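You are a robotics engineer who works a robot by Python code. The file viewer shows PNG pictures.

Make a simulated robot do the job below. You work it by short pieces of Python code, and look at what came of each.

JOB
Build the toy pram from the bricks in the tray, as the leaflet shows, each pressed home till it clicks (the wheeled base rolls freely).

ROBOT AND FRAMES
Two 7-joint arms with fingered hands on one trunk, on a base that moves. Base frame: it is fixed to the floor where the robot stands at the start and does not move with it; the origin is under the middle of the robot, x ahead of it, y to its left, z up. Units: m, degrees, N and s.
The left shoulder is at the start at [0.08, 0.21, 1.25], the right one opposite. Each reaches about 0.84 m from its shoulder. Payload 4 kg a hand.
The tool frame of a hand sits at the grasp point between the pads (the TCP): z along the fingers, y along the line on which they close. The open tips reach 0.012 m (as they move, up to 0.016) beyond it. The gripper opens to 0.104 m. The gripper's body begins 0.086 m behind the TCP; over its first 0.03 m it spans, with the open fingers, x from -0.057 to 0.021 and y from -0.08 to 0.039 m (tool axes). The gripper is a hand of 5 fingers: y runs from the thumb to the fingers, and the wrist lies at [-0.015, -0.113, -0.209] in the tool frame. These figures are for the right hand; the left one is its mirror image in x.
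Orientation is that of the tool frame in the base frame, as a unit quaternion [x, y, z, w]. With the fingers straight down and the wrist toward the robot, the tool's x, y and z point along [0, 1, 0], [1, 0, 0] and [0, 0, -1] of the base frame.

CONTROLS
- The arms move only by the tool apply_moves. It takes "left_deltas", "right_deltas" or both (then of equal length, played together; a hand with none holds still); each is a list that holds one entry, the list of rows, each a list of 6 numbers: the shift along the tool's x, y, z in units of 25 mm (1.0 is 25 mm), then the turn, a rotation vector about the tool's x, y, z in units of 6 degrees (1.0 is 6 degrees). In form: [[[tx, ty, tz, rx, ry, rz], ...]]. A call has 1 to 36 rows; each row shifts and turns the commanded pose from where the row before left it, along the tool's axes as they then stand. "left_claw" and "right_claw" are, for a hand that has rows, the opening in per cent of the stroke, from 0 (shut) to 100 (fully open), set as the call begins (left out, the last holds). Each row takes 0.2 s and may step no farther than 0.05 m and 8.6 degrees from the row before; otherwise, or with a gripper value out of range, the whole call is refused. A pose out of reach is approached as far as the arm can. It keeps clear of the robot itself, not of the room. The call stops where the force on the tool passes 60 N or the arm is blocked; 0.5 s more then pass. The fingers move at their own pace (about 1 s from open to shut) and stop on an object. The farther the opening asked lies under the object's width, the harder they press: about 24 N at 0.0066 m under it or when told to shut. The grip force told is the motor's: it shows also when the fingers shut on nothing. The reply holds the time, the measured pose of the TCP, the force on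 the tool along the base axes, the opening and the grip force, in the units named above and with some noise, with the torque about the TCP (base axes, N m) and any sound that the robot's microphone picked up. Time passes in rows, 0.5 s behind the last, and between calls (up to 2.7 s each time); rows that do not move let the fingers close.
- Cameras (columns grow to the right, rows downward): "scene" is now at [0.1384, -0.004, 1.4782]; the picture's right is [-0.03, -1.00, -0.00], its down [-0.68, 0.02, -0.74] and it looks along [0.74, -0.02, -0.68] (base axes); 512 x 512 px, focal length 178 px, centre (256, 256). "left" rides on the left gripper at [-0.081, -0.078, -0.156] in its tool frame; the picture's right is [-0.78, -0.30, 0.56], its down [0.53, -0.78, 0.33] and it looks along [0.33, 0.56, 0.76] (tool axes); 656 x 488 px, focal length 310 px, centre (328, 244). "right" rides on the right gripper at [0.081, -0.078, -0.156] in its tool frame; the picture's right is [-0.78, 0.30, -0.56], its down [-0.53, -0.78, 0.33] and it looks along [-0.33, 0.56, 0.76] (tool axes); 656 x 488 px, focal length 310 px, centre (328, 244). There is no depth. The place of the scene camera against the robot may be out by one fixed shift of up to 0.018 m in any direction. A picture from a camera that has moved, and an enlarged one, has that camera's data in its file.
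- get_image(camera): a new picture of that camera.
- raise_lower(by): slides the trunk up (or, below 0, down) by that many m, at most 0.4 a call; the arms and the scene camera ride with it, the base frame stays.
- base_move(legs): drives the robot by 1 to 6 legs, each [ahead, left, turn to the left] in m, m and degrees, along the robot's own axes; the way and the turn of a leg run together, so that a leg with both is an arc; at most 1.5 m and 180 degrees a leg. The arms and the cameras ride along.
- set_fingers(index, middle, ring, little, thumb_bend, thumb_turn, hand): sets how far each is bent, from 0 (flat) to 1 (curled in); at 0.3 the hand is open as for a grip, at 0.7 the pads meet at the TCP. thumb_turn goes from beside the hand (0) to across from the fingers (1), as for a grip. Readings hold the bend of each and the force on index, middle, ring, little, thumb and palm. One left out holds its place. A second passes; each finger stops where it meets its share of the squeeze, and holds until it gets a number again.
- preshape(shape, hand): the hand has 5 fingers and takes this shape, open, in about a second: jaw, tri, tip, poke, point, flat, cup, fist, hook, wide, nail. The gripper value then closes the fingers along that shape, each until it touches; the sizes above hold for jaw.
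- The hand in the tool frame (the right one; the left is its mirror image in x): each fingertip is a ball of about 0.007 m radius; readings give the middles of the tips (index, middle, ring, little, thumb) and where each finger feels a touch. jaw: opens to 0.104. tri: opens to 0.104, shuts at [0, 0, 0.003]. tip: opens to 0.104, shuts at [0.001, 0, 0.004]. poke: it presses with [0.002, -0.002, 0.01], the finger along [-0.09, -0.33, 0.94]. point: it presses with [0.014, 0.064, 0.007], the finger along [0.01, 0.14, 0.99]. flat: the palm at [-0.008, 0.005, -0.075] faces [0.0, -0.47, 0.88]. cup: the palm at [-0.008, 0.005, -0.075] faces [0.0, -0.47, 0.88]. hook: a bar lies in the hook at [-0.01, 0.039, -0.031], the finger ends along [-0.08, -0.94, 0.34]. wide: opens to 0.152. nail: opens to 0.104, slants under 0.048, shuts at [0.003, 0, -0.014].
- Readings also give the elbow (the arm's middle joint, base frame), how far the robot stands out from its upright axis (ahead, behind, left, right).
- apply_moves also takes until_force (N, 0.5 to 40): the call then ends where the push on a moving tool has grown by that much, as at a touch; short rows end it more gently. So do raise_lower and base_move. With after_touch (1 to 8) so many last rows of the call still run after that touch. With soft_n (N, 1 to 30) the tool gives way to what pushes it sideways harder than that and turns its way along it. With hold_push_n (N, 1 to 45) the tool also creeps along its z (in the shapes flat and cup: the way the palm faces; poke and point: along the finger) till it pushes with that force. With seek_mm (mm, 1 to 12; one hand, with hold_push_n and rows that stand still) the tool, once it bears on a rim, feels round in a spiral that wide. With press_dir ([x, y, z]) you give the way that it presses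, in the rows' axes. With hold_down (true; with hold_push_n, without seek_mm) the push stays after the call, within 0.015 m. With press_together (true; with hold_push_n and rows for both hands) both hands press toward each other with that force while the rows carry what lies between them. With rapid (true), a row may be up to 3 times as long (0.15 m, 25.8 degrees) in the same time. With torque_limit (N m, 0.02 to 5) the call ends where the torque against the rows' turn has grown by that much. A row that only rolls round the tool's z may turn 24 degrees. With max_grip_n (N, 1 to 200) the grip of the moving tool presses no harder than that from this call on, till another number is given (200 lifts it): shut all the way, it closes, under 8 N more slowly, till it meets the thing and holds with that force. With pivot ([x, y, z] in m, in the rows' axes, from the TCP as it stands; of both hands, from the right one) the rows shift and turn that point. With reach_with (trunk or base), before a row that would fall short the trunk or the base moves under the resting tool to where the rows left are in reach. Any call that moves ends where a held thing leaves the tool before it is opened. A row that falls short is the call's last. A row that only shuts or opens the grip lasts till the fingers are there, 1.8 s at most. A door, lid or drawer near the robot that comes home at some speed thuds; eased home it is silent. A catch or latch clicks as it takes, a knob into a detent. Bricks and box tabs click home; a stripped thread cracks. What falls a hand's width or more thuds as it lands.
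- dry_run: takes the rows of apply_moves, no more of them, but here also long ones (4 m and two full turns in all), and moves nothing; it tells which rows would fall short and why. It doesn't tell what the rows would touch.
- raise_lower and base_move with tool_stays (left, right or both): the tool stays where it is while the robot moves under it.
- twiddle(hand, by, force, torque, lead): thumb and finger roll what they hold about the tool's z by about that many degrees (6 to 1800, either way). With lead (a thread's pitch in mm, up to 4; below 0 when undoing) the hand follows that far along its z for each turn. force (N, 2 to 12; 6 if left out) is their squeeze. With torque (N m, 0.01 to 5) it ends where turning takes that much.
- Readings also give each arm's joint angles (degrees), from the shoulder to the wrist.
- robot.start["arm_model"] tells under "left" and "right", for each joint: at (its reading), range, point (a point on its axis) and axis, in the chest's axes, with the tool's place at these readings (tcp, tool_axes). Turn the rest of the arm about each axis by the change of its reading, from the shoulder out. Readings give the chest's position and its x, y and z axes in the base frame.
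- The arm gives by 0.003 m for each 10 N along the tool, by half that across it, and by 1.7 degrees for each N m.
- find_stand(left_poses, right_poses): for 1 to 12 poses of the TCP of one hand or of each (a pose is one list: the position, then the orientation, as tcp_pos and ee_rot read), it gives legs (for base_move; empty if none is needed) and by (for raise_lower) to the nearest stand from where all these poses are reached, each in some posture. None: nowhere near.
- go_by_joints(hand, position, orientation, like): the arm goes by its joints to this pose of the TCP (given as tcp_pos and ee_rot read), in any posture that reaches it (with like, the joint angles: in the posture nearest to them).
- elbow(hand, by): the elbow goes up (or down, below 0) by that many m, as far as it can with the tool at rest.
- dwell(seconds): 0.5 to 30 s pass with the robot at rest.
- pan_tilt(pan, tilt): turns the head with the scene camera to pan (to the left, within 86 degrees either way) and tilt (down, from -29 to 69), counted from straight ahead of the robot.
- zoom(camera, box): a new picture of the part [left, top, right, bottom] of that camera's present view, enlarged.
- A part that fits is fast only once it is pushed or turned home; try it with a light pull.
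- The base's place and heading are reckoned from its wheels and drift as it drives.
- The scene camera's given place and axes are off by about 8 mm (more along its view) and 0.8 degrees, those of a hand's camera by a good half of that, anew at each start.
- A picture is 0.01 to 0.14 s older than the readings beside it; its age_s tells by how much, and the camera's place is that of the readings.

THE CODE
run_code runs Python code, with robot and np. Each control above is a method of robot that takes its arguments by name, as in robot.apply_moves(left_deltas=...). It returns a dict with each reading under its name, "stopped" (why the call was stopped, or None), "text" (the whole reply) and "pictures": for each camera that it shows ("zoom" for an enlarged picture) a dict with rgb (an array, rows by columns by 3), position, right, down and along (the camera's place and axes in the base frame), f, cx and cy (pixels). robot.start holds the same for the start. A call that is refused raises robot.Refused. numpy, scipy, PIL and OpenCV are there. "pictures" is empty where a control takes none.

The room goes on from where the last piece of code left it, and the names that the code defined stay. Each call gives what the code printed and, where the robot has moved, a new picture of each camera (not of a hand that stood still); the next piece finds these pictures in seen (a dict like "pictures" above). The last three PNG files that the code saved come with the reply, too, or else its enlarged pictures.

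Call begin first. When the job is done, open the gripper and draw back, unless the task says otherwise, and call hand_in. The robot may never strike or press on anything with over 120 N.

Request:
begin()

```text
The code runs in /workdir/runs/start0.
clock: 0.0
left_tcp_pos: [0.5068, 0.1388, 1.1986]
left_ee_rot: [0.707, 0.707, 0.0, -0.002]
left_ft_force: [0.3, 0.7, -0.5]
left_moment: [-0.02, -0.04, -0.01]
left_width: 0.1036
left_grasp_force: 0.0
left_shape: jaw
left_bend: [0.3, 0.3, 0.3, 0.3, 0.3, 0.97]
left_finger forces: [0.0, 0.0, 0.1, 0.0, 0.1, 0.1]
left_fingertips: [[-0.0061, 0.0577, 0.0033], [0.0104, 0.0588, 0.0033], [0.0281, 0.0602, -0.0006], [0.0433, 0.057, -0.0186], [0.0004, -0.0589, 0.0016]]
left_joint angles: [26.9, 81.5, -44.5, 100.6, 49.9, -115.5, 46.0]
left_elbow: [0.3373, 0.3596, 1.1923]
right_tcp_pos: [0.4778, -0.3307, 1.1271]
right_ee_rot: [0.708, 0.707, -0.001, 0.0]
right_ft_force: [-0.5, 0.4, -0.8]
right_moment: [0.02, 0.02, 0.0]
right_width: 0.1038
right_grasp_force: 0.0
right_shape: jaw
right_bend: [0.3, 0.3, 0.3, 0.3, 0.3, 0.97]
right_finger forces: [0.0, 0.0, 0.0, 0.1, 0.0, 0.1]
right_fingertips: [[0.0061, 0.0582, 0.0027], [-0.011, 0.059, 0.0041], [-0.0277, 0.0587, 0.0004], [-0.043, 0.0575, -0.0186], [0.0008, -0.0588, 0.0022]]
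right_joint angles: [48.6, 56.8, -27.7, 107.3, 41.9, -114.1, 8.4]
right_elbow: [0.2319, -0.3982, 1.07]
trunk travel left (down, up): [-0.625, 0.215]
robot x, y, heading: [-0.0048, -0.0017, 0.2]
stands out: [0.583, 0.27, 0.429, 0.465]
chest position: [0.0032, 0.0001, 1.2501]
chest axes: [[1.0, 0.0, -0.0028], [0.0, 1.0, 0.0004], [0.0028, -0.0004, 1.0]]
head pan, tilt: [-1.9, 42.3]
at 0 s; pictures: scene, right, left
```

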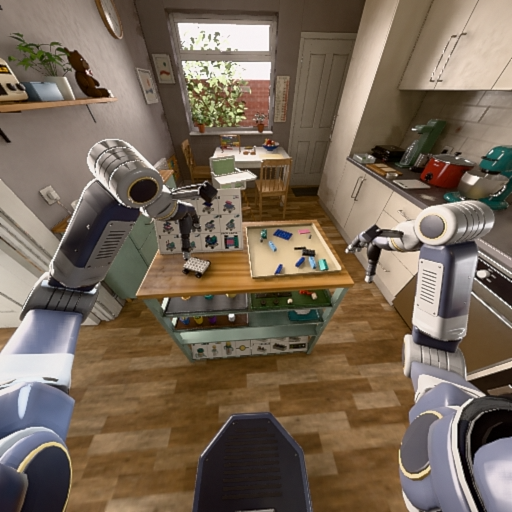

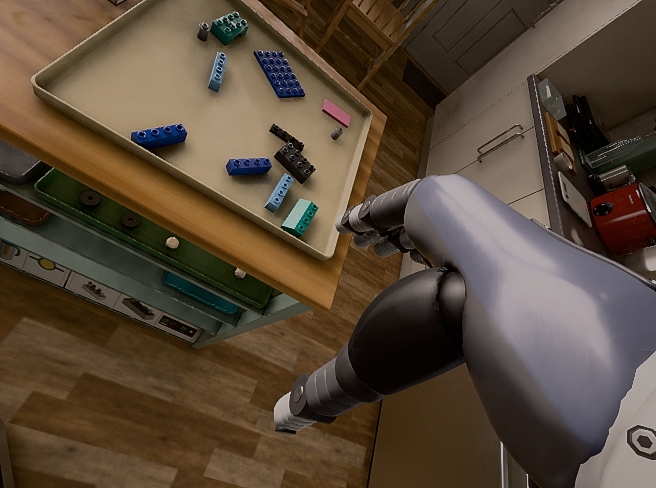

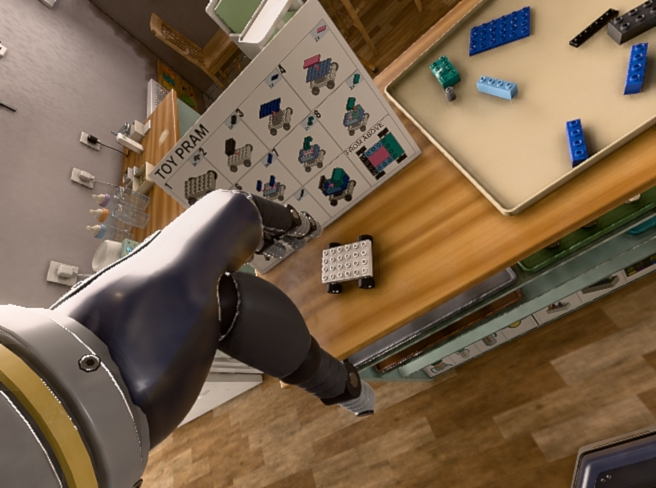

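```python
from PIL import Image
import json
print(robot.start.keys())
print(robot.start['arm_model'])
for k,v in robot.start['pictures'].items():
    print(k,{a:b for a,b in v.items() if a!='rgb'})
r=robot.zoom(camera='scene',box=[150,180,250,280]); Image.fromarray(r['pictures']['zoom']['rgb']).save('a.png')
r=robot.zoom(camera='scene',box=[240,200,345,305]); Image.fromarray(r['pictures']['zoom']['rgb']).save('b.png')
r=robot.zoom(camera='left',box=[140,0,430,280]); Image.fromarray(r['pictures']['zoom']['rgb']).save('c.png')
print(r['text'], r['pictures']['zoom']['rgb'].shape)
```

```text
dict_keys(['stopped', 'text', 'clock', 'left_tcp_pos', 'left_ee_rot', 'left_ft_force', 'left_moment', 'left_width', 'left_grasp_force', 'left_shape', 'left_bend', 'left_finger forces', 'left_fingertips', 'left_joint angles', 'left_elbow', 'right_tcp_pos', 'right_ee_rot', 'right_ft_force', 'right_moment', 'right_width', 'right_grasp_force', 'right_shape', 'right_bend', 'right_finger forces', 'right_fingertips', 'right_joint angles', 'right_elbow', 'trunk travel left (down, up)', 'robot x, y, heading', 'stands out', 'chest position', 'chest axes', 'head pan, tilt', 'pictures', 'arm_model'])
{'left': {'at': [26.89, 81.5, -44.46, 100.63, 49.95, -115.48, 45.96], 'range': [[-107.0, 107.0], [-66.0, 124.0], [-147.0, 147.0], [2.0, 147.0], [-164.0, 164.0], [-115.0, 115.0], [-172.0, 172.0]], 'point': [[0.0764, 0.2106, 0.0702], [0.0766, 0.2106, 0.0002], [0.156, 0.2508, -0.0129], [0.3331, 0.3563, -0.0576], [0.3372, 0.2873, 0.012], [0.386, 0.1548, 0.1592], [0.4284, 0.1548, 0.1035]], 'axis': [[-0.0028, 0.0004, 1.0], [0.4523, -0.8919, 0.0016], [-0.8825, -0.4472, 0.1456], [0.2323, -0.6837, -0.6918], [-0.2391, 0.6493, -0.722], [-0.5721, -0.695, -0.4355], [-0.6054, -0.0004, 0.7959]], 'slides': [False, False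, False, False, False, False, False], 'tcp': [0.5004, 0.1399, -0.0495], 'tool_axes': [[0.0, 1.0, 0.0005], [1.0, 0.0, 0.0045], [0.0045, 0.0005, -1.0]]}, 'right': {'at': [48.63, 56.83, -27.68, 107.3, 41.9, -114.1, 8.39], 'range': [[-107.0, 107.0], [-66.0, 124.0], [-147.0, 147.0], [2.0, 147.0], [-164.0, 164.0], [-115.0, 115.0], [-172.0, 172.0]], 'point': [[0.0764, -0.2094, 0.0704], [0.0766, -0.2094, 0.0004], [0.1265, -0.266, -0.0487], [0.2296, -0.3968, -0.1781], [0.2604, -0.3717, -0.0884], [0.3566, -0.3445, 0.0894], [0.3989, -0.3445, 0.0337]], 'axis': [[0.0028, -0.0004, -1.0], [-0.7504, -0.661, -0.0018], [0.5548, -0.6284, -0.5453], [-0.4976, -0.7759, 0.3879], [0.4716, 0.1333, 0.8717], [0.1159, -0.9893, 0.0886], [0.6054, -0.0003, -0.7959]], 'slides': [False, False, False, False, False, False, False], 'tcp': [0.471, -0.3296, -0.1193], 'tool_axes': [[0.0002, 1.0, -0.0003], [1.0, -0.0002, 0.0045], [0.0045, -0.0003, -1.0]]}}
scene {'position': array([ 0.1384, -0.004 ,  1.4782]), 'right': array([-3.230e-02, -9.995e-01, -4.000e-04]), 'down': array([-0.6752,  0.0221, -0.7373]), 'along': array([ 0.737 , -0.0236, -0.6755]), 'f': 178.0, 'cx': 256.0, 'cy': 256.0, 'age_s': 0.089}
right {'position': array([ 0.3982, -0.2495,  1.285 ]), 'right': array([ 0.2973, -0.7765,  0.5556]), 'down': array([-0.7764, -0.5352, -0.3328]), 'along': array([ 0.5558, -0.3325, -0.762 ]), 'f': 309.9, 'cx': 328.0, 'cy': 244.0, 'age_s': 0.089}
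left {'position': array([0.4287, 0.0561, 1.3518]), 'right': array([-0.2969, -0.7757, -0.5569]), 'down': array([-0.7779,  0.5347, -0.3302]), 'along': array([ 0.5539,  0.335 , -0.7621]), 'f': 309.9, 'cx': 328.0, 'cy': 244.0, 'age_s': 0.079}
1.74 times; it has an f, cx and cy of its own (488, 656, 3)
at 0 s; pictures: a.png, b.png, c.png
```

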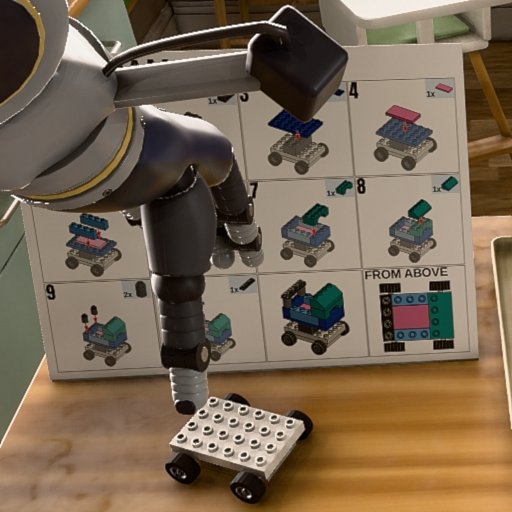

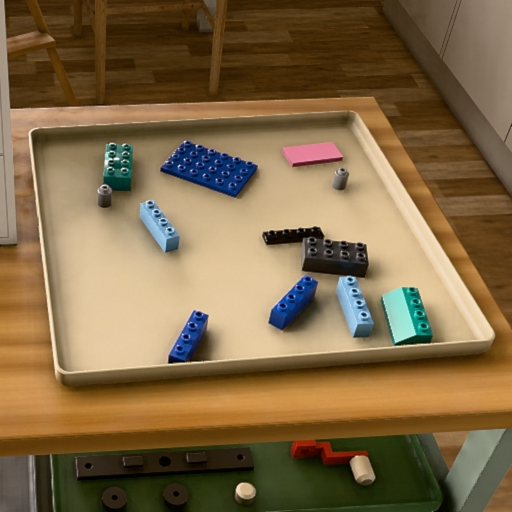

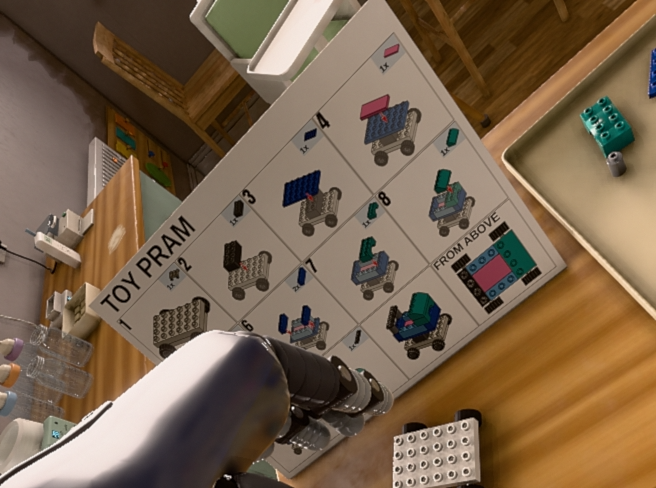

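```python
from scipy.spatial.transform import Rotation as R, Slerp
import cv2
np.set_printoptions(precision=4,suppress=True,linewidth=150)
S={'last':robot.start}
def upd(r):
    if 'left_tcp_pos' in r: S['last']=r
    return r
def pose(h):
    r=S['last']; return np.array(r[h+'_tcp_pos'],float), R.from_quat(r[h+'_ee_rot'])
def rows_to(p0,R0,p1,R1,step=0.03,astep=6.0,n=None):
    p1=np.array(p1,float)
    d=np.linalg.norm(p1-p0); a=np.degrees((R0.inv()*R1).magnitude())
    if n is None: n=max(1,int(np.ceil(d/step-1e-9)),int(np.ceil(a/astep-1e-9)))
    rv=(R0.inv()*R1).as_rotvec()/n
    rows=[];Rc=R0
    for i in range(n):
        t=Rc.inv().apply((p1-p0)/n)
        rows.append(list(map(float,t/0.025))+list(map(float,np.degrees(rv)/6)))
        Rc=Rc*R.from_rotvec(rv)
    return rows
def brief(r,h):
    print(h,'t',r['clock'],'pos',r[h+'_tcp_pos'],'q',r[h+'_ee_rot'],'F',r[h+'_ft_force'],'M',r[h+'_moment'],'w',r[h+'_width'],'g',r[h+'_grasp_force'],'stop:',r['stopped'])
    for l in r['text'].split('\n'):
        if any(w in l.lower() for w in ['sound','heard','click','thud','short','slid','slip']): print('   !',l)
def move(h,p=None,Rt=None,claw=None,step=0.03,astep=6.0,n=None,quiet=False,extra=0,**kw):
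    p0,R0=pose(h)
    if p is None:p=p0
    if Rt is None:Rt=R0
    rows=rows_to(p0,R0,p,Rt,step,astep,n)+[[0]*6]*extra
    while rows:
        a={h+'_deltas':[rows[:36]]}
        if claw is not None:a[h+'_claw']=claw
        r=upd(robot.apply_moves(**a,**kw)); rows=rows[36:]
        if r['stopped']:break
    if not quiet or r['stopped']:brief(r,h)
    return r
def zoom(cam,box,name=None):
    r=robot.zoom(camera=cam,box=[int(b) for b in box]); P=r['pictures']['zoom']
    if name: Image.fromarray(P['rgb']).save(name)
    return P
def img(cam):
    return robot.get_image(camera=cam)['pictures'][cam]
def ray(P,u,v):
    d=np.array(P['along'])+np.array(P['right'])*(u-P['cx'])/P['f']+np.array(P['down'])*(v-P['cy'])/P['f']
    return np.array(P['position']),d/np.linalg.norm(d)
def onz(P,u,v,z):
    o,d=ray(P,u,v); return o+d*(z-o[2])/d[2]
def proj(P,X):
    X=np.atleast_2d(X)-np.array(P['position'])
    z=X@np.array(P['along'])
    return np.stack([P['cx']+P['f']*(X@np.array(P['right']))/z,P['cy']+P['f']*(X@np.array(P['down']))/z],1)
def tri(obs):
    A=np.zeros((3,3));b=np.zeros(3)
    for P,u,v in obs:
        o,d=ray(P,u,v);M=np.eye(3)-np.outer(d,d);A+=M;b+=M@o
    X=np.linalg.solve(A,b)
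    return X,[np.linalg.norm(np.cross(X-ray(P,u,v)[0],ray(P,u,v)[1])) for P,u,v in obs]
P0=robot.start['pictures']
print(tri([(P0['scene'],240+318/5.12*1.05,200+154/5.12*1.05),(P0['right'],336,112)]))
print(tri([(P0['left'],575,142),(P0['right'],159,135),(P0['scene'],240+190/5.12*1.05,200+335/5.12*1.05)]))
print(tri([(P0['left'],348,262),(P0['scene'],150+238/5.12,180+433/5.12)]))
r=move('left',[0.45,0.38,1.2])
print(r['text'])
zoom('scene',[150,180,250,280],'a.png')
```

```text
(array([ 1.0497, -0.3403,  0.8419]), [np.float64(0.0013337844262682886), np.float64(0.001333784426268237)])
(array([ 0.6696, -0.1305,  0.9026]), [np.float64(0.006015036061854022), np.float64(0.006228387425418932), np.float64(0.010852902454796065)])
(array([0.6717, 0.2207, 0.9469]), [np.float64(0.007605308679643067), np.float64(0.007605308679643072)])
left t 3.0 pos [0.4507, 0.379, 1.1971] q [0.707, 0.707, 0.0, -0.002] F [0.1, -0.6, -0.3] M [0.03, -0.01, 0.01] w 0.1036 g 0.1 stop: None
clock: 3.0
left_tcp_pos: [0.4507, 0.379, 1.1971]
left_ee_rot: [0.707, 0.707, 0.0, -0.002]
left_ft_force: [0.1, -0.6, -0.3]
left_moment: [0.03, -0.01, 0.01]
left_width: 0.1036
left_grasp_force: 0.1
left_shape: jaw
left_bend: [0.3, 0.3, 0.3, 0.3, 0.3, 0.97]
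left_finger forces: [0.0, 0.1, 0.1, 0.0, 0.0, 0.0]
left_fingertips: [[-0.0061, 0.0577, 0.0033], [0.0104, 0.0588, 0.0033], [0.0281, 0.0602, -0.0006], [0.0433, 0.057, -0.0186], [0.0004, -0.0589, 0.0016]]
left_joint angles: [74.6, 83.0, -46.7, 101.1, 76.5, -99.0, 17.3]
left_elbow: [0.1434, 0.5002, 1.2014]
right_tcp_pos: [0.4764, -0.3298, 1.1271]
right_ee_rot: [0.708, 0.707, -0.001, 0.0]
right_ft_force: [0.0, -0.5, 0.1]
right_moment: [-0.01, -0.02, 0.02]
right_width: 0.1038
right_grasp_force: 0.0
right_shape: jaw
right_bend: [0.3, 0.3, 0.3, 0.3, 0.3, 0.97]
right_finger forces: [0.1, 0.0, 0.0, 0.0, 0.0, 0.0]
right_fingertips: [[0.0061, 0.0582, 0.0027], [-0.011, 0.059, 0.0041], [-0.0277, 0.0587, 0.0004], [-0.043, 0.0575, -0.0186], [0.0008, -0.0588, 0.0022]]
right_joint angles: [48.7, 56.5, -27.9, 107.3, 41.7, -113.8, 8.2]
right_elbow: [0.2316, -0.3961, 1.0733]
left joints allow a turn about the tool's z of: [90.0, -60.0]
trunk travel left (down, up): [-0.625, 0.215]
robot x, y, heading: [-0.0048, -0.0017, 0.2]
stands out: [0.553, 0.27, 0.566, 0.464]
chest position: [0.0019, 0.0, 1.2505]
chest axes: [[1.0, 0.0, -0.0021], [0.0, 1.0, -0.0003], [0.0021, 0.0003, 1.0]]
head pan, tilt: [-1.9, 42.3]
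at 3 s; pictures: scene, left, a.png
```

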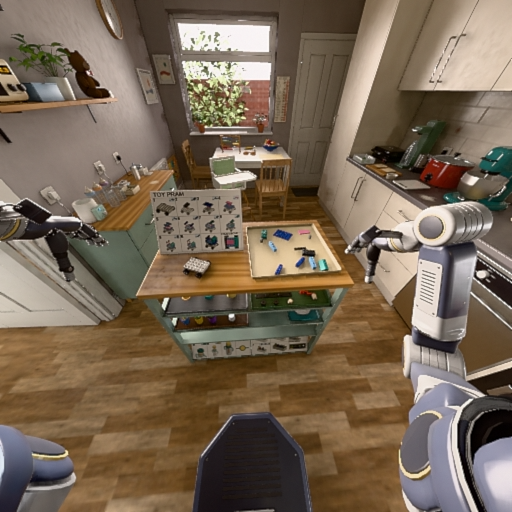

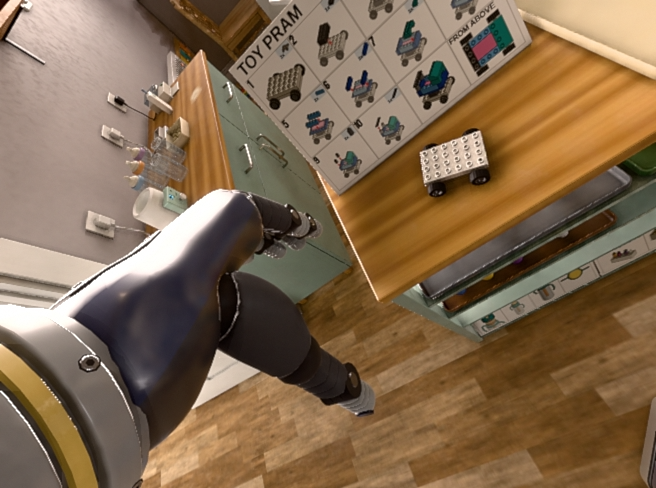

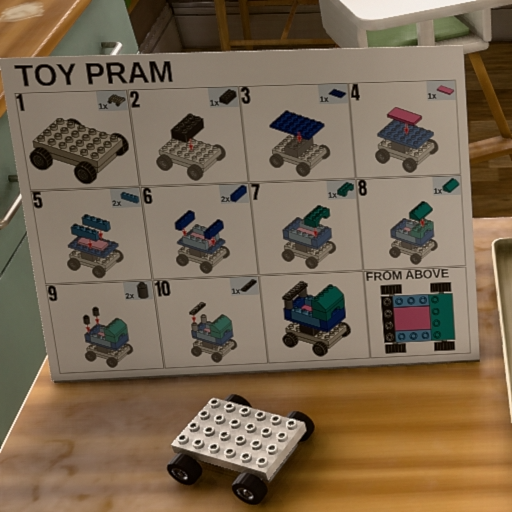

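```python
P1=dict(seen)
sc=P1['scene'];L=P1['left']
def z2(u,v,box=[150,180,250,280],n=512): return box[0]+u*(box[2]-box[0])/n, box[1]+v*(box[3]-box[1])/n
print('leaf BR',tri([(sc,*z2(479,359)),(L,532,40),(P0['left'],420,153)]))
print('leaf BL',tri([(sc,*z2(52,381)),(L,340,194)]))
print('leaf TL',tri([(sc,*z2(2,57)),(L,229,71),(P0['left'],146,176)]))
print('leaf TR',tri([(sc,*z2(464,46)),(P0['left'],315,-2)]))
print('table FL',tri([(sc,136.5,292),(L,379,299)]))
print('table FR',tri([(sc,353,281),(P0['right'],331,306)]))
print('base',tri([(P0['left'],348,262),(sc,150+238/5.12,180+433/5.12),(L,454,160)]))
zoom('left',[220,0,400,134],'a.png');zoom('left',[290,60,470,194],'b.png');zoom('left',[380,0,540,120],'c.png')
```

```text
leaf BR (array([0.8064, 0.0336, 0.9028]), [np.float64(0.005829517862687828), np.float64(0.003998261077740658), np.float64(0.006096353448881893)])
leaf BL (array([0.7709, 0.4271, 0.9206]), [np.float64(0.002405191430359181), np.float64(0.002405191430359124)])
leaf TL (array([0.9551, 0.4521, 1.142 ]), [np.float64(0.007236309324506335), np.float64(0.004286100963167868), np.float64(0.003064790629967944)])
leaf TR (array([0.8451, 0.036 , 1.1908]), [np.float64(0.00617748862020229), np.float64(0.006177488620202358)])
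table FL (array([0.5476, 0.4347, 0.9302]), [np.float64(0.00598279236641293), np.float64(0.005982792366412695)])
table FR (array([ 0.5886, -0.4349,  0.911 ]), [np.float64(0.018450413542004065), np.float64(0.01845041354200422)])
base (array([0.6904, 0.2338, 0.9192]), [np.float64(0.00975843610906876), np.float64(0.010491199973896312), np.float64(0.006679678263669939)])
at 3 s; pictures: a.png, b.png, c.png
```

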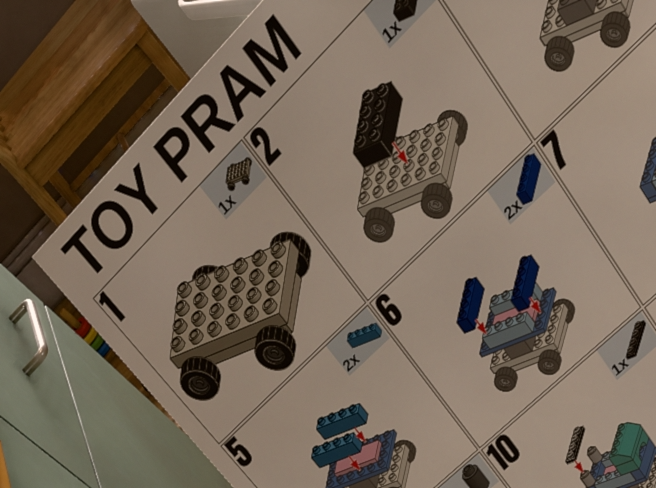

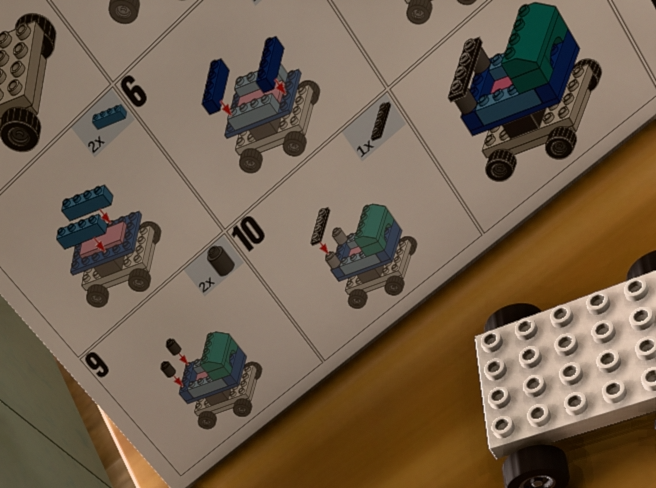

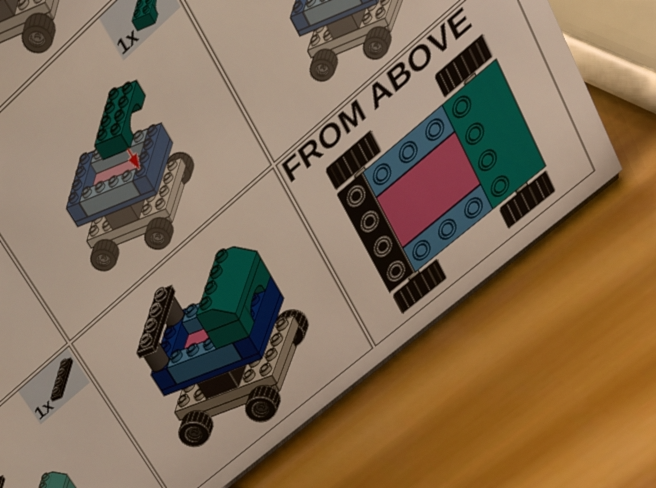

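```python
RD=R.from_quat([0.70711,0.70711,0,0])
def Rz(a): return R.from_euler('z',a,degrees=True)
def Ry(a): return R.from_euler('y',a,degrees=True)
def Rx(a): return R.from_euler('x',a,degrees=True)
r=upd(robot.base_move(legs=[[0.15,0,0]])); print(r['robot x, y, heading'],r['stopped']); brief(r,'left');brief(r,'right')
Rt=Ry(-15)*Rz(-10)*RD
r=move('left',[0.63,0.30,1.10],Rt)
```

```text
[0.1537, -0.0007, -0.1] None
left t 4.9 pos [0.6047, 0.3775, 1.1983] q [0.708, 0.706, -0.002, -0.001] F [-0.4, 0.2, 0.6] M [-0.01, 0.01, 0.01] w 0.1036 g 0.0 stop: None
right t 4.9 pos [0.6316, -0.3304, 1.1264] q [0.708, 0.707, -0.002, -0.002] F [-0.5, 0.2, 0.0] M [0.0, 0.0, 0.02] w 0.1038 g 0.0 stop: None
left t 6.4 pos [0.6298, 0.3002, 1.0994] q [0.759, 0.638, 0.103, 0.083] F [-0.6, -0.5, 0.3] M [-0.02, 0.02, 0.0] w 0.1036 g 0.1 stop: None
at 6 s; pictures: scene, right, left
```

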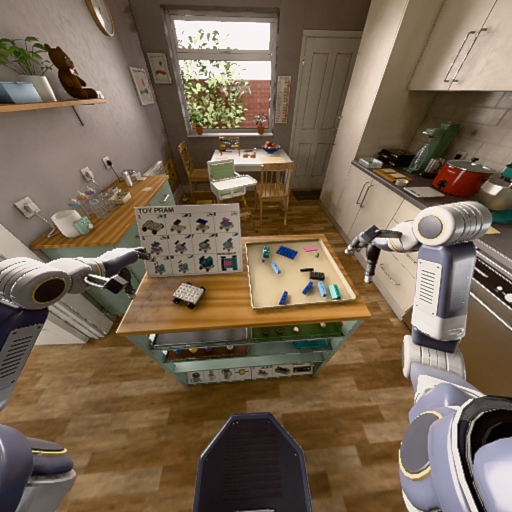

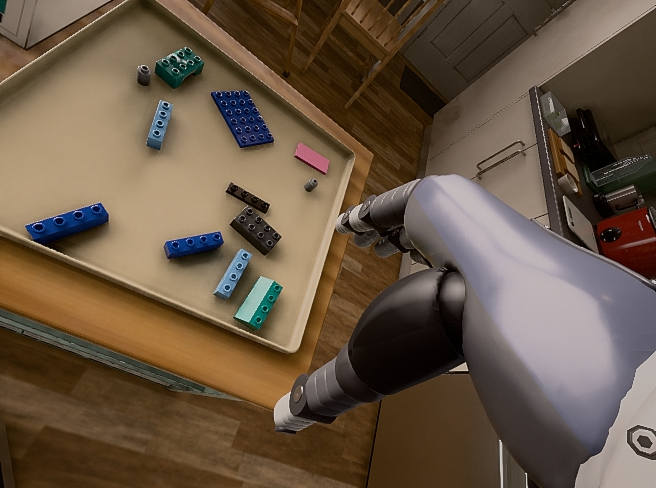

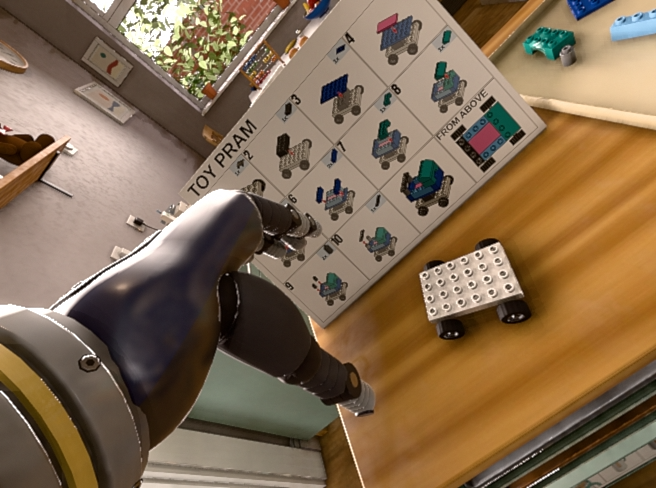

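```python
P2=dict(seen)
def zc(cam,u,v,w):
    asp=1 if cam=='scene' else 488/656
    W,H=(512,512) if cam=='scene' else (656,488)
    w=int(w);h=int(w*asp)
    l=int(np.clip(u-w/2,0,W-w));t=int(np.clip(v-h/2,0,H-h))
    return zoom(cam,[l,t,l+w,t+h])
def gam(a,g=0.7): return (255*(a/255.)**g).astype(np.uint8)
def up(P,ang,s=1.3):
    im=Image.fromarray(gam(P['rgb']));im=im.resize((int(im.width*s),int(im.height*s)),Image.BICUBIC).rotate(ang,Image.BICUBIC); w,h=im.size
    return np.array(im.crop(((w-h)//2,0,(w+h)//2,h)))
a=[up(zc('left',u,v,110),-42) for u,v in [(292,153),(342,98),(400,38),(336,197)]]
Image.fromarray(np.vstack([np.hstack(a[:2]),np.hstack(a[2:])])).save('a.png')
a=[up(zc('left',u,v,110),-42) for u,v in [(389,143),(448,85),(330,287),(378,240)]]
Image.fromarray(np.vstack([np.hstack(a[:2]),np.hstack(a[2:])])).save('b.png')
a=[up(zc('left',u,v,120),-42,1.5) for u,v in [(427,186),(487,135)]]
Image.fromarray(np.hstack(a)).save('c.png')
```

```text
at 6 s; pictures: a.png, b.png, c.png
```

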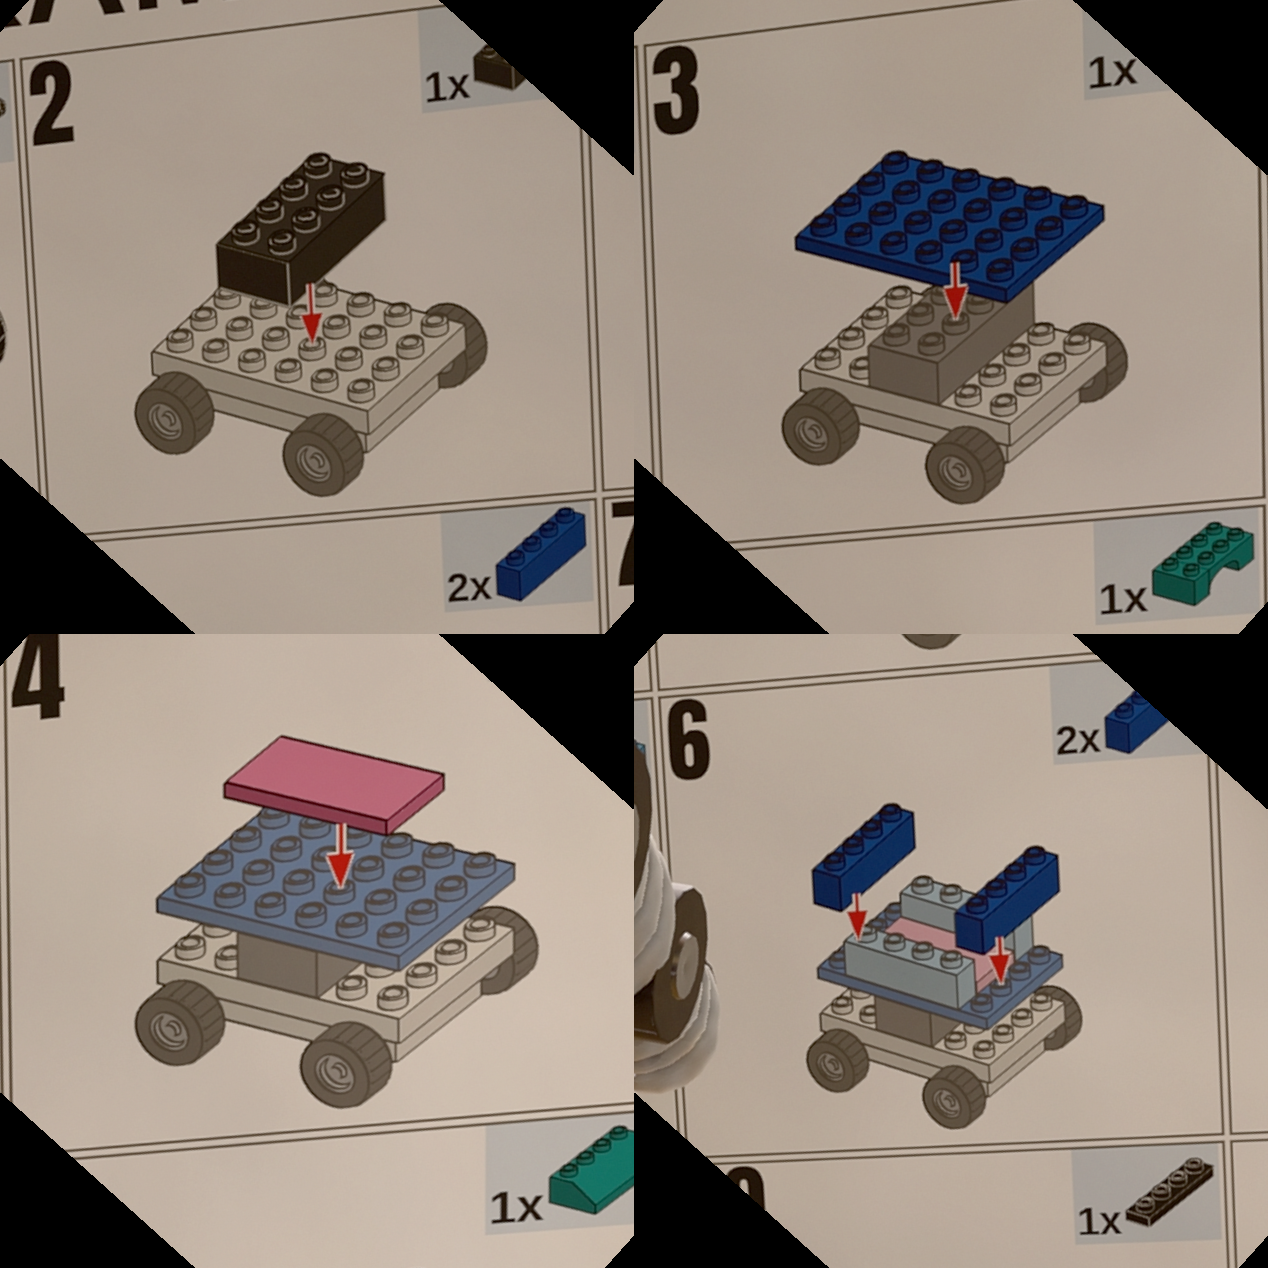

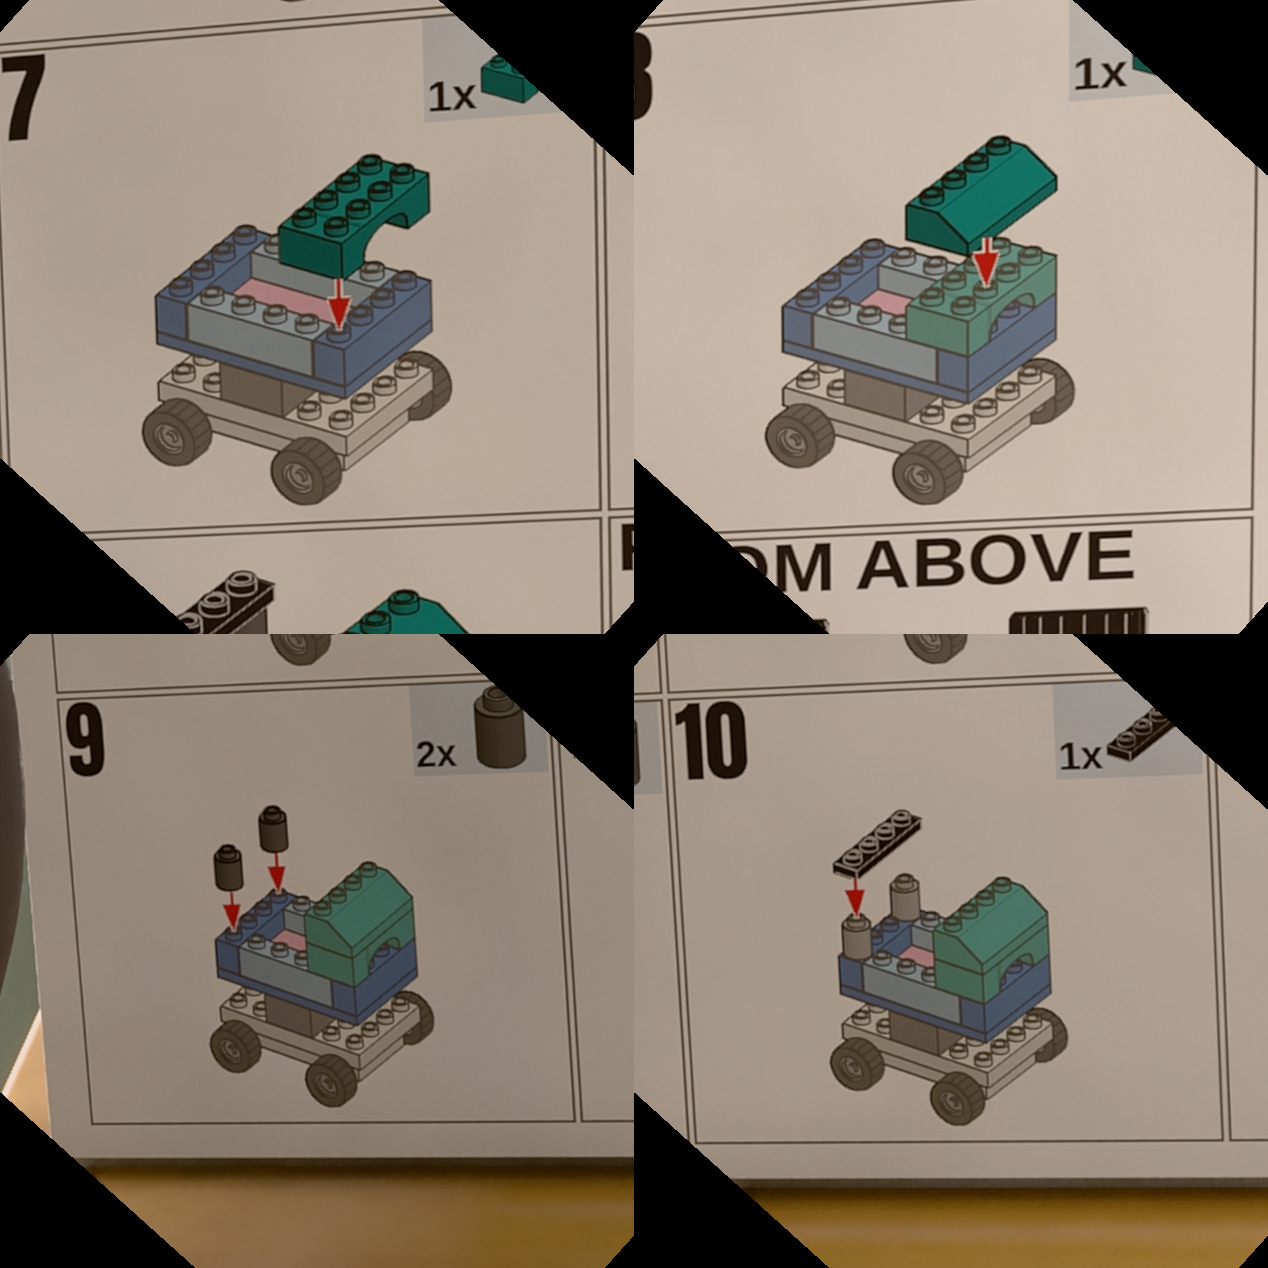

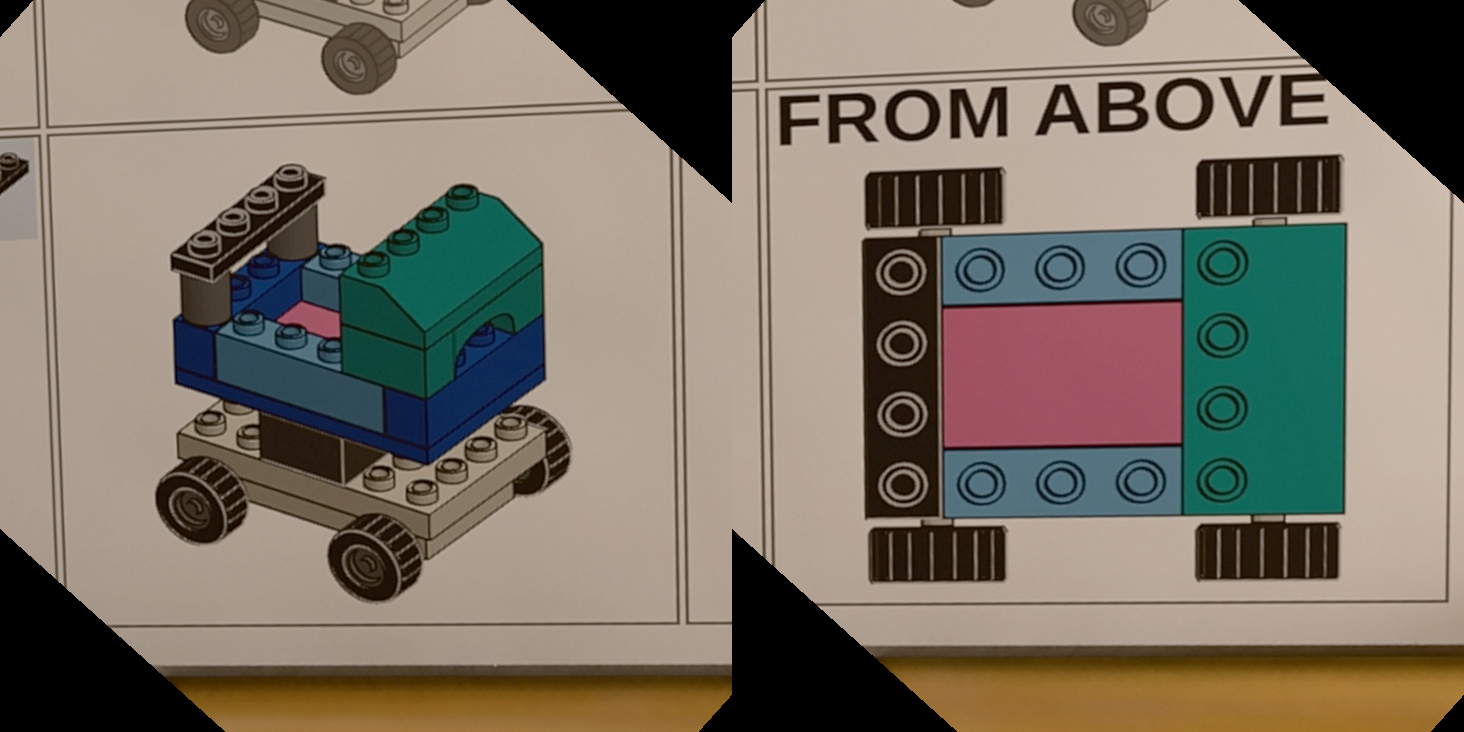

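```python
def camR(P): 
    M=np.array([P['right'],P['down'],P['along']]).T
    return R.from_matrix(M)
for i in range(3):
    r=robot.get_image(camera='left'); print([k for k in r.keys()][:8])
    P=r['pictures']['left']; print(P['position'],P['along'])
for i in range(3):
    r=upd(robot.dwell(seconds=0.5))
    for h in ['left','right']:
        p,Rr=pose(h);P=img(h)
        print(h,p,Rr.inv().apply(P['position']-p),(Rr.inv()*camR(P)).as_rotvec(degrees=True))
Image.fromarray(gam(zc('left',475,288,160)['rgb'],.9)).save('a.png')
Image.fromarray(gam(zc('right',225,110,240)['rgb'])).save('b.png')
Image.fromarray(gam(zc('right',225,255,200)['rgb'])).save('c.png')
```

```text
['stopped', 'text', 'taken', 'pictures']
[0.5005 0.2312 1.224 ] [ 0.7847  0.2383 -0.5723]
['stopped', 'text', 'taken', 'pictures']
[0.5005 0.2312 1.224 ] [ 0.7847  0.2383 -0.5723]
['stopped', 'text', 'taken', 'pictures']
[0.5005 0.2312 1.224 ] [ 0.7847  0.2383 -0.5723]
left [0.6298 0.3003 1.0995] [-0.083  -0.0786 -0.1548] [ -38.7281  -38.4259 -143.4881]
right [ 0.6297 -0.331   1.1276] [ 0.0817 -0.0774 -0.1577] [-38.6457  38.5142 143.8461]
left [0.6298 0.3004 1.0996] [-0.083  -0.0786 -0.1548] [ -38.7377  -38.4072 -143.4973]
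right [ 0.6297 -0.3309  1.1276] [ 0.0816 -0.0774 -0.1578] [-38.649   38.5175 143.8436]
left [0.6298 0.3004 1.0996] [-0.083  -0.0786 -0.1547] [ -38.7323  -38.4088 -143.492 ]
right [ 0.6297 -0.3309  1.1276] [ 0.0817 -0.0774 -0.1578] [-38.6542  38.5182 143.8432]
at 8 s; pictures: scene, a.png, b.png, c.png
```

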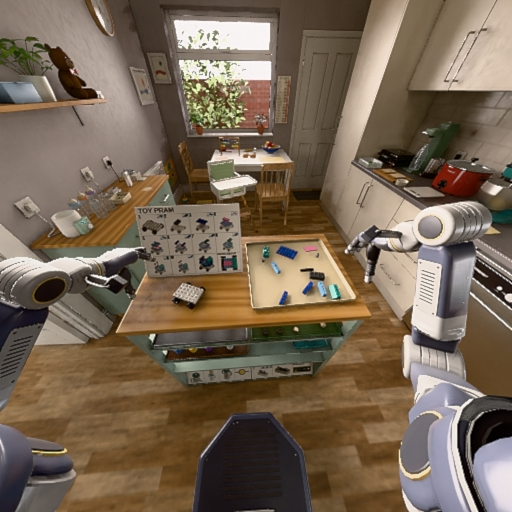

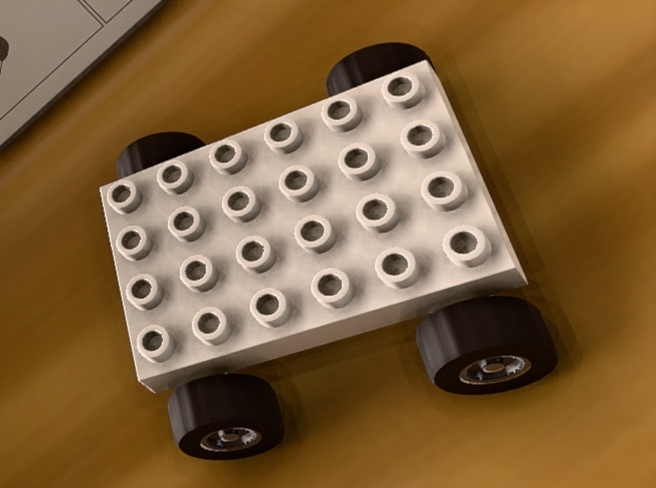

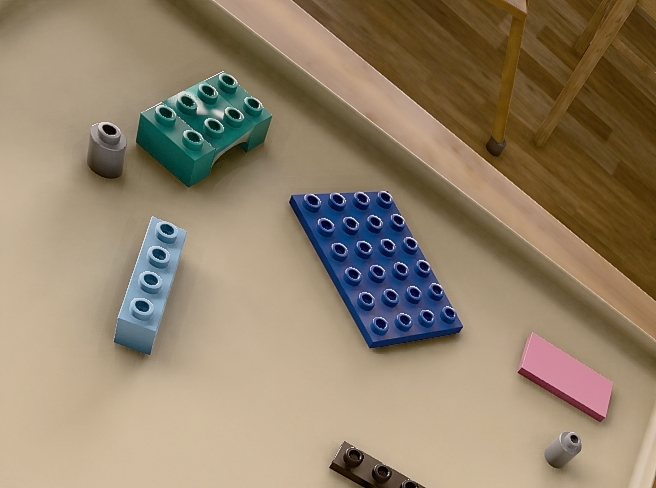

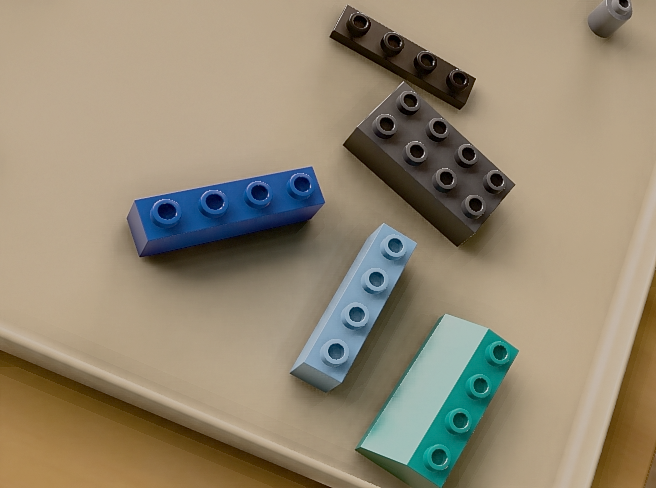

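```python
from scipy.optimize import least_squares
from scipy.ndimage import map_coordinates, gaussian_filter
P3=dict(seen); P3['right']=img('right'); P3['left']=img('left')
Rr=P3['right']
for n,(u,v) in dict(black=(256,228),plate=(242,119),pink=(312,157),lb1=(160,123),lb2=(233,272),db1=(67,220),db2=(194,243),arch=(179,63),slope=(259,301),r1=(143,70),r2=(311,183),bp=(247,197)).items():
    print(n,onz(Rr,u,v,0.915))
for n,(u,v) in dict(c1=(292,353),c2=(354,153)).items(): print(n,onz(Rr,u,v,0.915))
def dry(h,p,Rt):
    p0,R0=pose(h)
    r=robot.dry_run(**{h+'_deltas':[rows_to(p0,R0,p,Rt,0.05,10)]})
    return r['text']
for ps in [-90,-45,0,45,90,135]:
    print(ps,dry('right',[0.8,-0.22,0.93],Rz(ps)*RD))
for ps in [-45,0,45,90,135]:
    print(ps,dry('right',[0.66,0.15,0.96],Rz(ps)*RD))
```

```text
black [ 0.775  -0.3031  0.915 ]
plate [ 0.9244 -0.2044  0.915 ]
pink [ 0.9541 -0.3267  0.915 ]
lb1 [ 0.8294 -0.1327  0.915 ]
lb2 [ 0.7036 -0.305   0.915 ]
db1 [ 0.665  -0.1382  0.915 ]
db2 [ 0.711  -0.2482  0.915 ]
arch [ 0.9367 -0.0946  0.915 ]
slope [ 0.6872 -0.3509  0.915 ]
r1 [ 0.8851 -0.0749  0.915 ]
r2 [ 0.904 -0.345  0.915]
bp [ 0.8094 -0.2715  0.915 ]
c1 [ 0.6487 -0.4189  0.915 ]
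c2 [ 1.0356 -0.3957  0.915 ]
-90 every row is in reach
right fingertips at the last pose, as now bent (base frame): [[0.804, -0.278, 0.927], [0.787, -0.279, 0.926], [0.77, -0.279, 0.93], [0.755, -0.277, 0.949], [0.799, -0.161, 0.928]]
-45 every row is in reach
right fingertips at the last pose, as now bent (base frame): [[0.844, -0.257, 0.927], [0.833, -0.27, 0.926], [0.821, -0.282, 0.93], [0.808, -0.291, 0.949], [0.757, -0.178, 0.928]]
0 every row is in reach
right fingertips at the last pose, as now bent (base frame): [[0.857, -0.214, 0.927], [0.858, -0.231, 0.926], [0.858, -0.248, 0.93], [0.856, -0.263, 0.949], [0.74, -0.22, 0.928]]
45 every row is in reach
right fingertips at the last pose, as now bent (base frame): [[0.836, -0.175, 0.927], [0.848, -0.186, 0.926], [0.86, -0.198, 0.93], [0.869, -0.21, 0.949], [0.757, -0.262, 0.928]]
90 right hand would fall short: row 10 (row 10: joint 4 at its end (1 is at the shoulder); short by 0.004 m and 1.0 degrees; the last pose is in reach with the trunk moved by -0.05 m; with reach_with the robot looks for a place from which the rows are in reach)
right fingertips at the last pose, as now bent (base frame): [[0.793, -0.162, 0.927], [0.81, -0.161, 0.926], [0.827, -0.161, 0.93], [0.842, -0.163, 0.949], [0.798, -0.279, 0.928]]
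135 right hand would fall short: row 12, 13, 14 (row 12: joint 4 at its end (1 is at the shoulder); short by 0.017 m and 8.0 degrees; no clear posture reaches the last pose from here; it does with the base 0.2 m ahead and 0.0 to the left; it does with the tool turned by [0.0, -30.0, 0.0] degrees about the base axes; with reach_with the robot looks for a place from which the rows are in reach)
right fingertips at the last pose, as now bent (base frame): [[0.753, -0.183, 0.927], [0.765, -0.17, 0.926], [0.777, -0.158, 0.93], [0.789, -0.149, 0.949], [0.84, -0.262, 0.928]]
-45 every row is in reach
right fingertips at the last pose, as now bent (base frame): [[0.705, 0.113, 0.958], [0.693, 0.101, 0.957], [0.681, 0.089, 0.961], [0.669, 0.079, 0.98], [0.618, 0.192, 0.959]]
0 every row is in reach
right fingertips at the last pose, as now bent (base frame): [[0.718, 0.156, 0.958], [0.718, 0.139, 0.957], [0.718, 0.122, 0.961], [0.716, 0.107, 0.98], [0.6, 0.15, 0.959]]
45 every row is in reach
right fingertips at the last pose, as now bent (base frame): [[0.696, 0.195, 0.957], [0.709, 0.184, 0.956], [0.721, 0.172, 0.96], [0.73, 0.16, 0.979], [0.618, 0.108, 0.958]]
90 every row is in reach
right fingertips at the last pose, as now bent (base frame): [[0.654, 0.208, 0.958], [0.671, 0.209, 0.957], [0.688, 0.209, 0.961], [0.703, 0.207, 0.98], [0.659, 0.091, 0.959]]
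135 every row is in reach
right fingertips at the last pose, as now bent (base frame): [[0.614, 0.187, 0.958], [0.626, 0.2, 0.957], [0.638, 0.212, 0.961], [0.65, 0.221, 0.98], [0.701, 0.108, 0.959]]
at 8 s; pictures: scene
```

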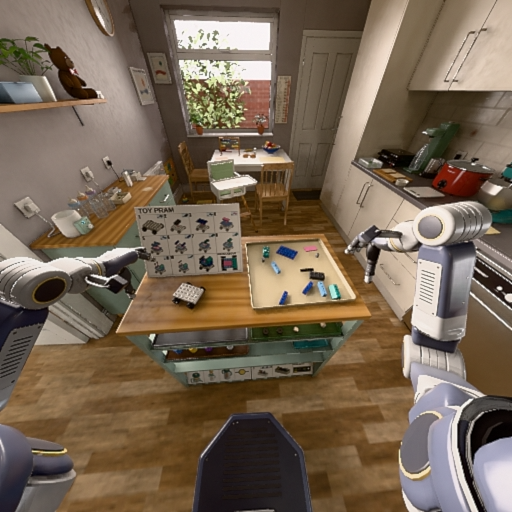

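```python
r=upd(robot.base_move(legs=[[0.06,0,0]])); print(r['robot x, y, heading'],r['stopped'])
def zat(cam,X,size=0.14,P=None,minw=None):
    if P is None:P=img(cam)
    uv=proj(P,X)[0]; d=(np.array(X)-P['position'])@P['along']
    w=max(size*P['f']/d,(86 if cam=='scene' else 110) if minw is None else minw)
    w=min(w,512 if cam=='scene' else 656)
    return zc(cam,uv[0],uv[1],w)
CAL={'left':[],'right':[]}
Bc=np.array([0.69,0.228,0.925]); Pc=np.array([0.924,-0.204,0.912])
def calpose(h,X,psi,off,tilt=(0,0)):
    Rt=Rz(psi)*Ry(tilt[0])*Rx(tilt[1])*RD
    off=np.array(off,float); 
    if h=='left': off=off*[-1,1,1]
    p=X-Rt.apply(off)
    r=move(h,p,Rt,step=0.04,astep=8,quiet=True); upd(robot.dwell(seconds=0.5))
    P=zat(h,X,0.17); P['tcp']=pose(h); CAL[h].append(P); print(h,p,pose(h)[0]-p)
for psi,off,t in [(0,[0.03,0.05,0.12],(0,0)),(-40,[0.05,0.03,0.10],(0,0)),(30,[0.06,0.08,0.09],(-10,0)),(0,[0.10,0.1,0.14],(-10,10))]:
    calpose('right',Pc,psi,off,t)
Image.fromarray(np.vstack([np.hstack([P['rgb'] for P in CAL['right'][:2]]),np.hstack([P['rgb'] for P in CAL['right'][2:]])])).save('a.png')
```

```text
[0.2139, 0.0004, -0.4] None
right [ 0.874 -0.234  1.032] [ 0.0029  0.0008 -0.0024]
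right [ 0.8689 -0.223   1.012 ] [-0.0038 -0.0001  0.002 ]
right [ 0.8722 -0.3032  0.9867] [-0.0002 -0.0013 -0.0011]
right [ 0.8046 -0.3268  1.0133] [0.001  0.0003 0.0008]
at 19 s; pictures: scene, right, left, a.png
```

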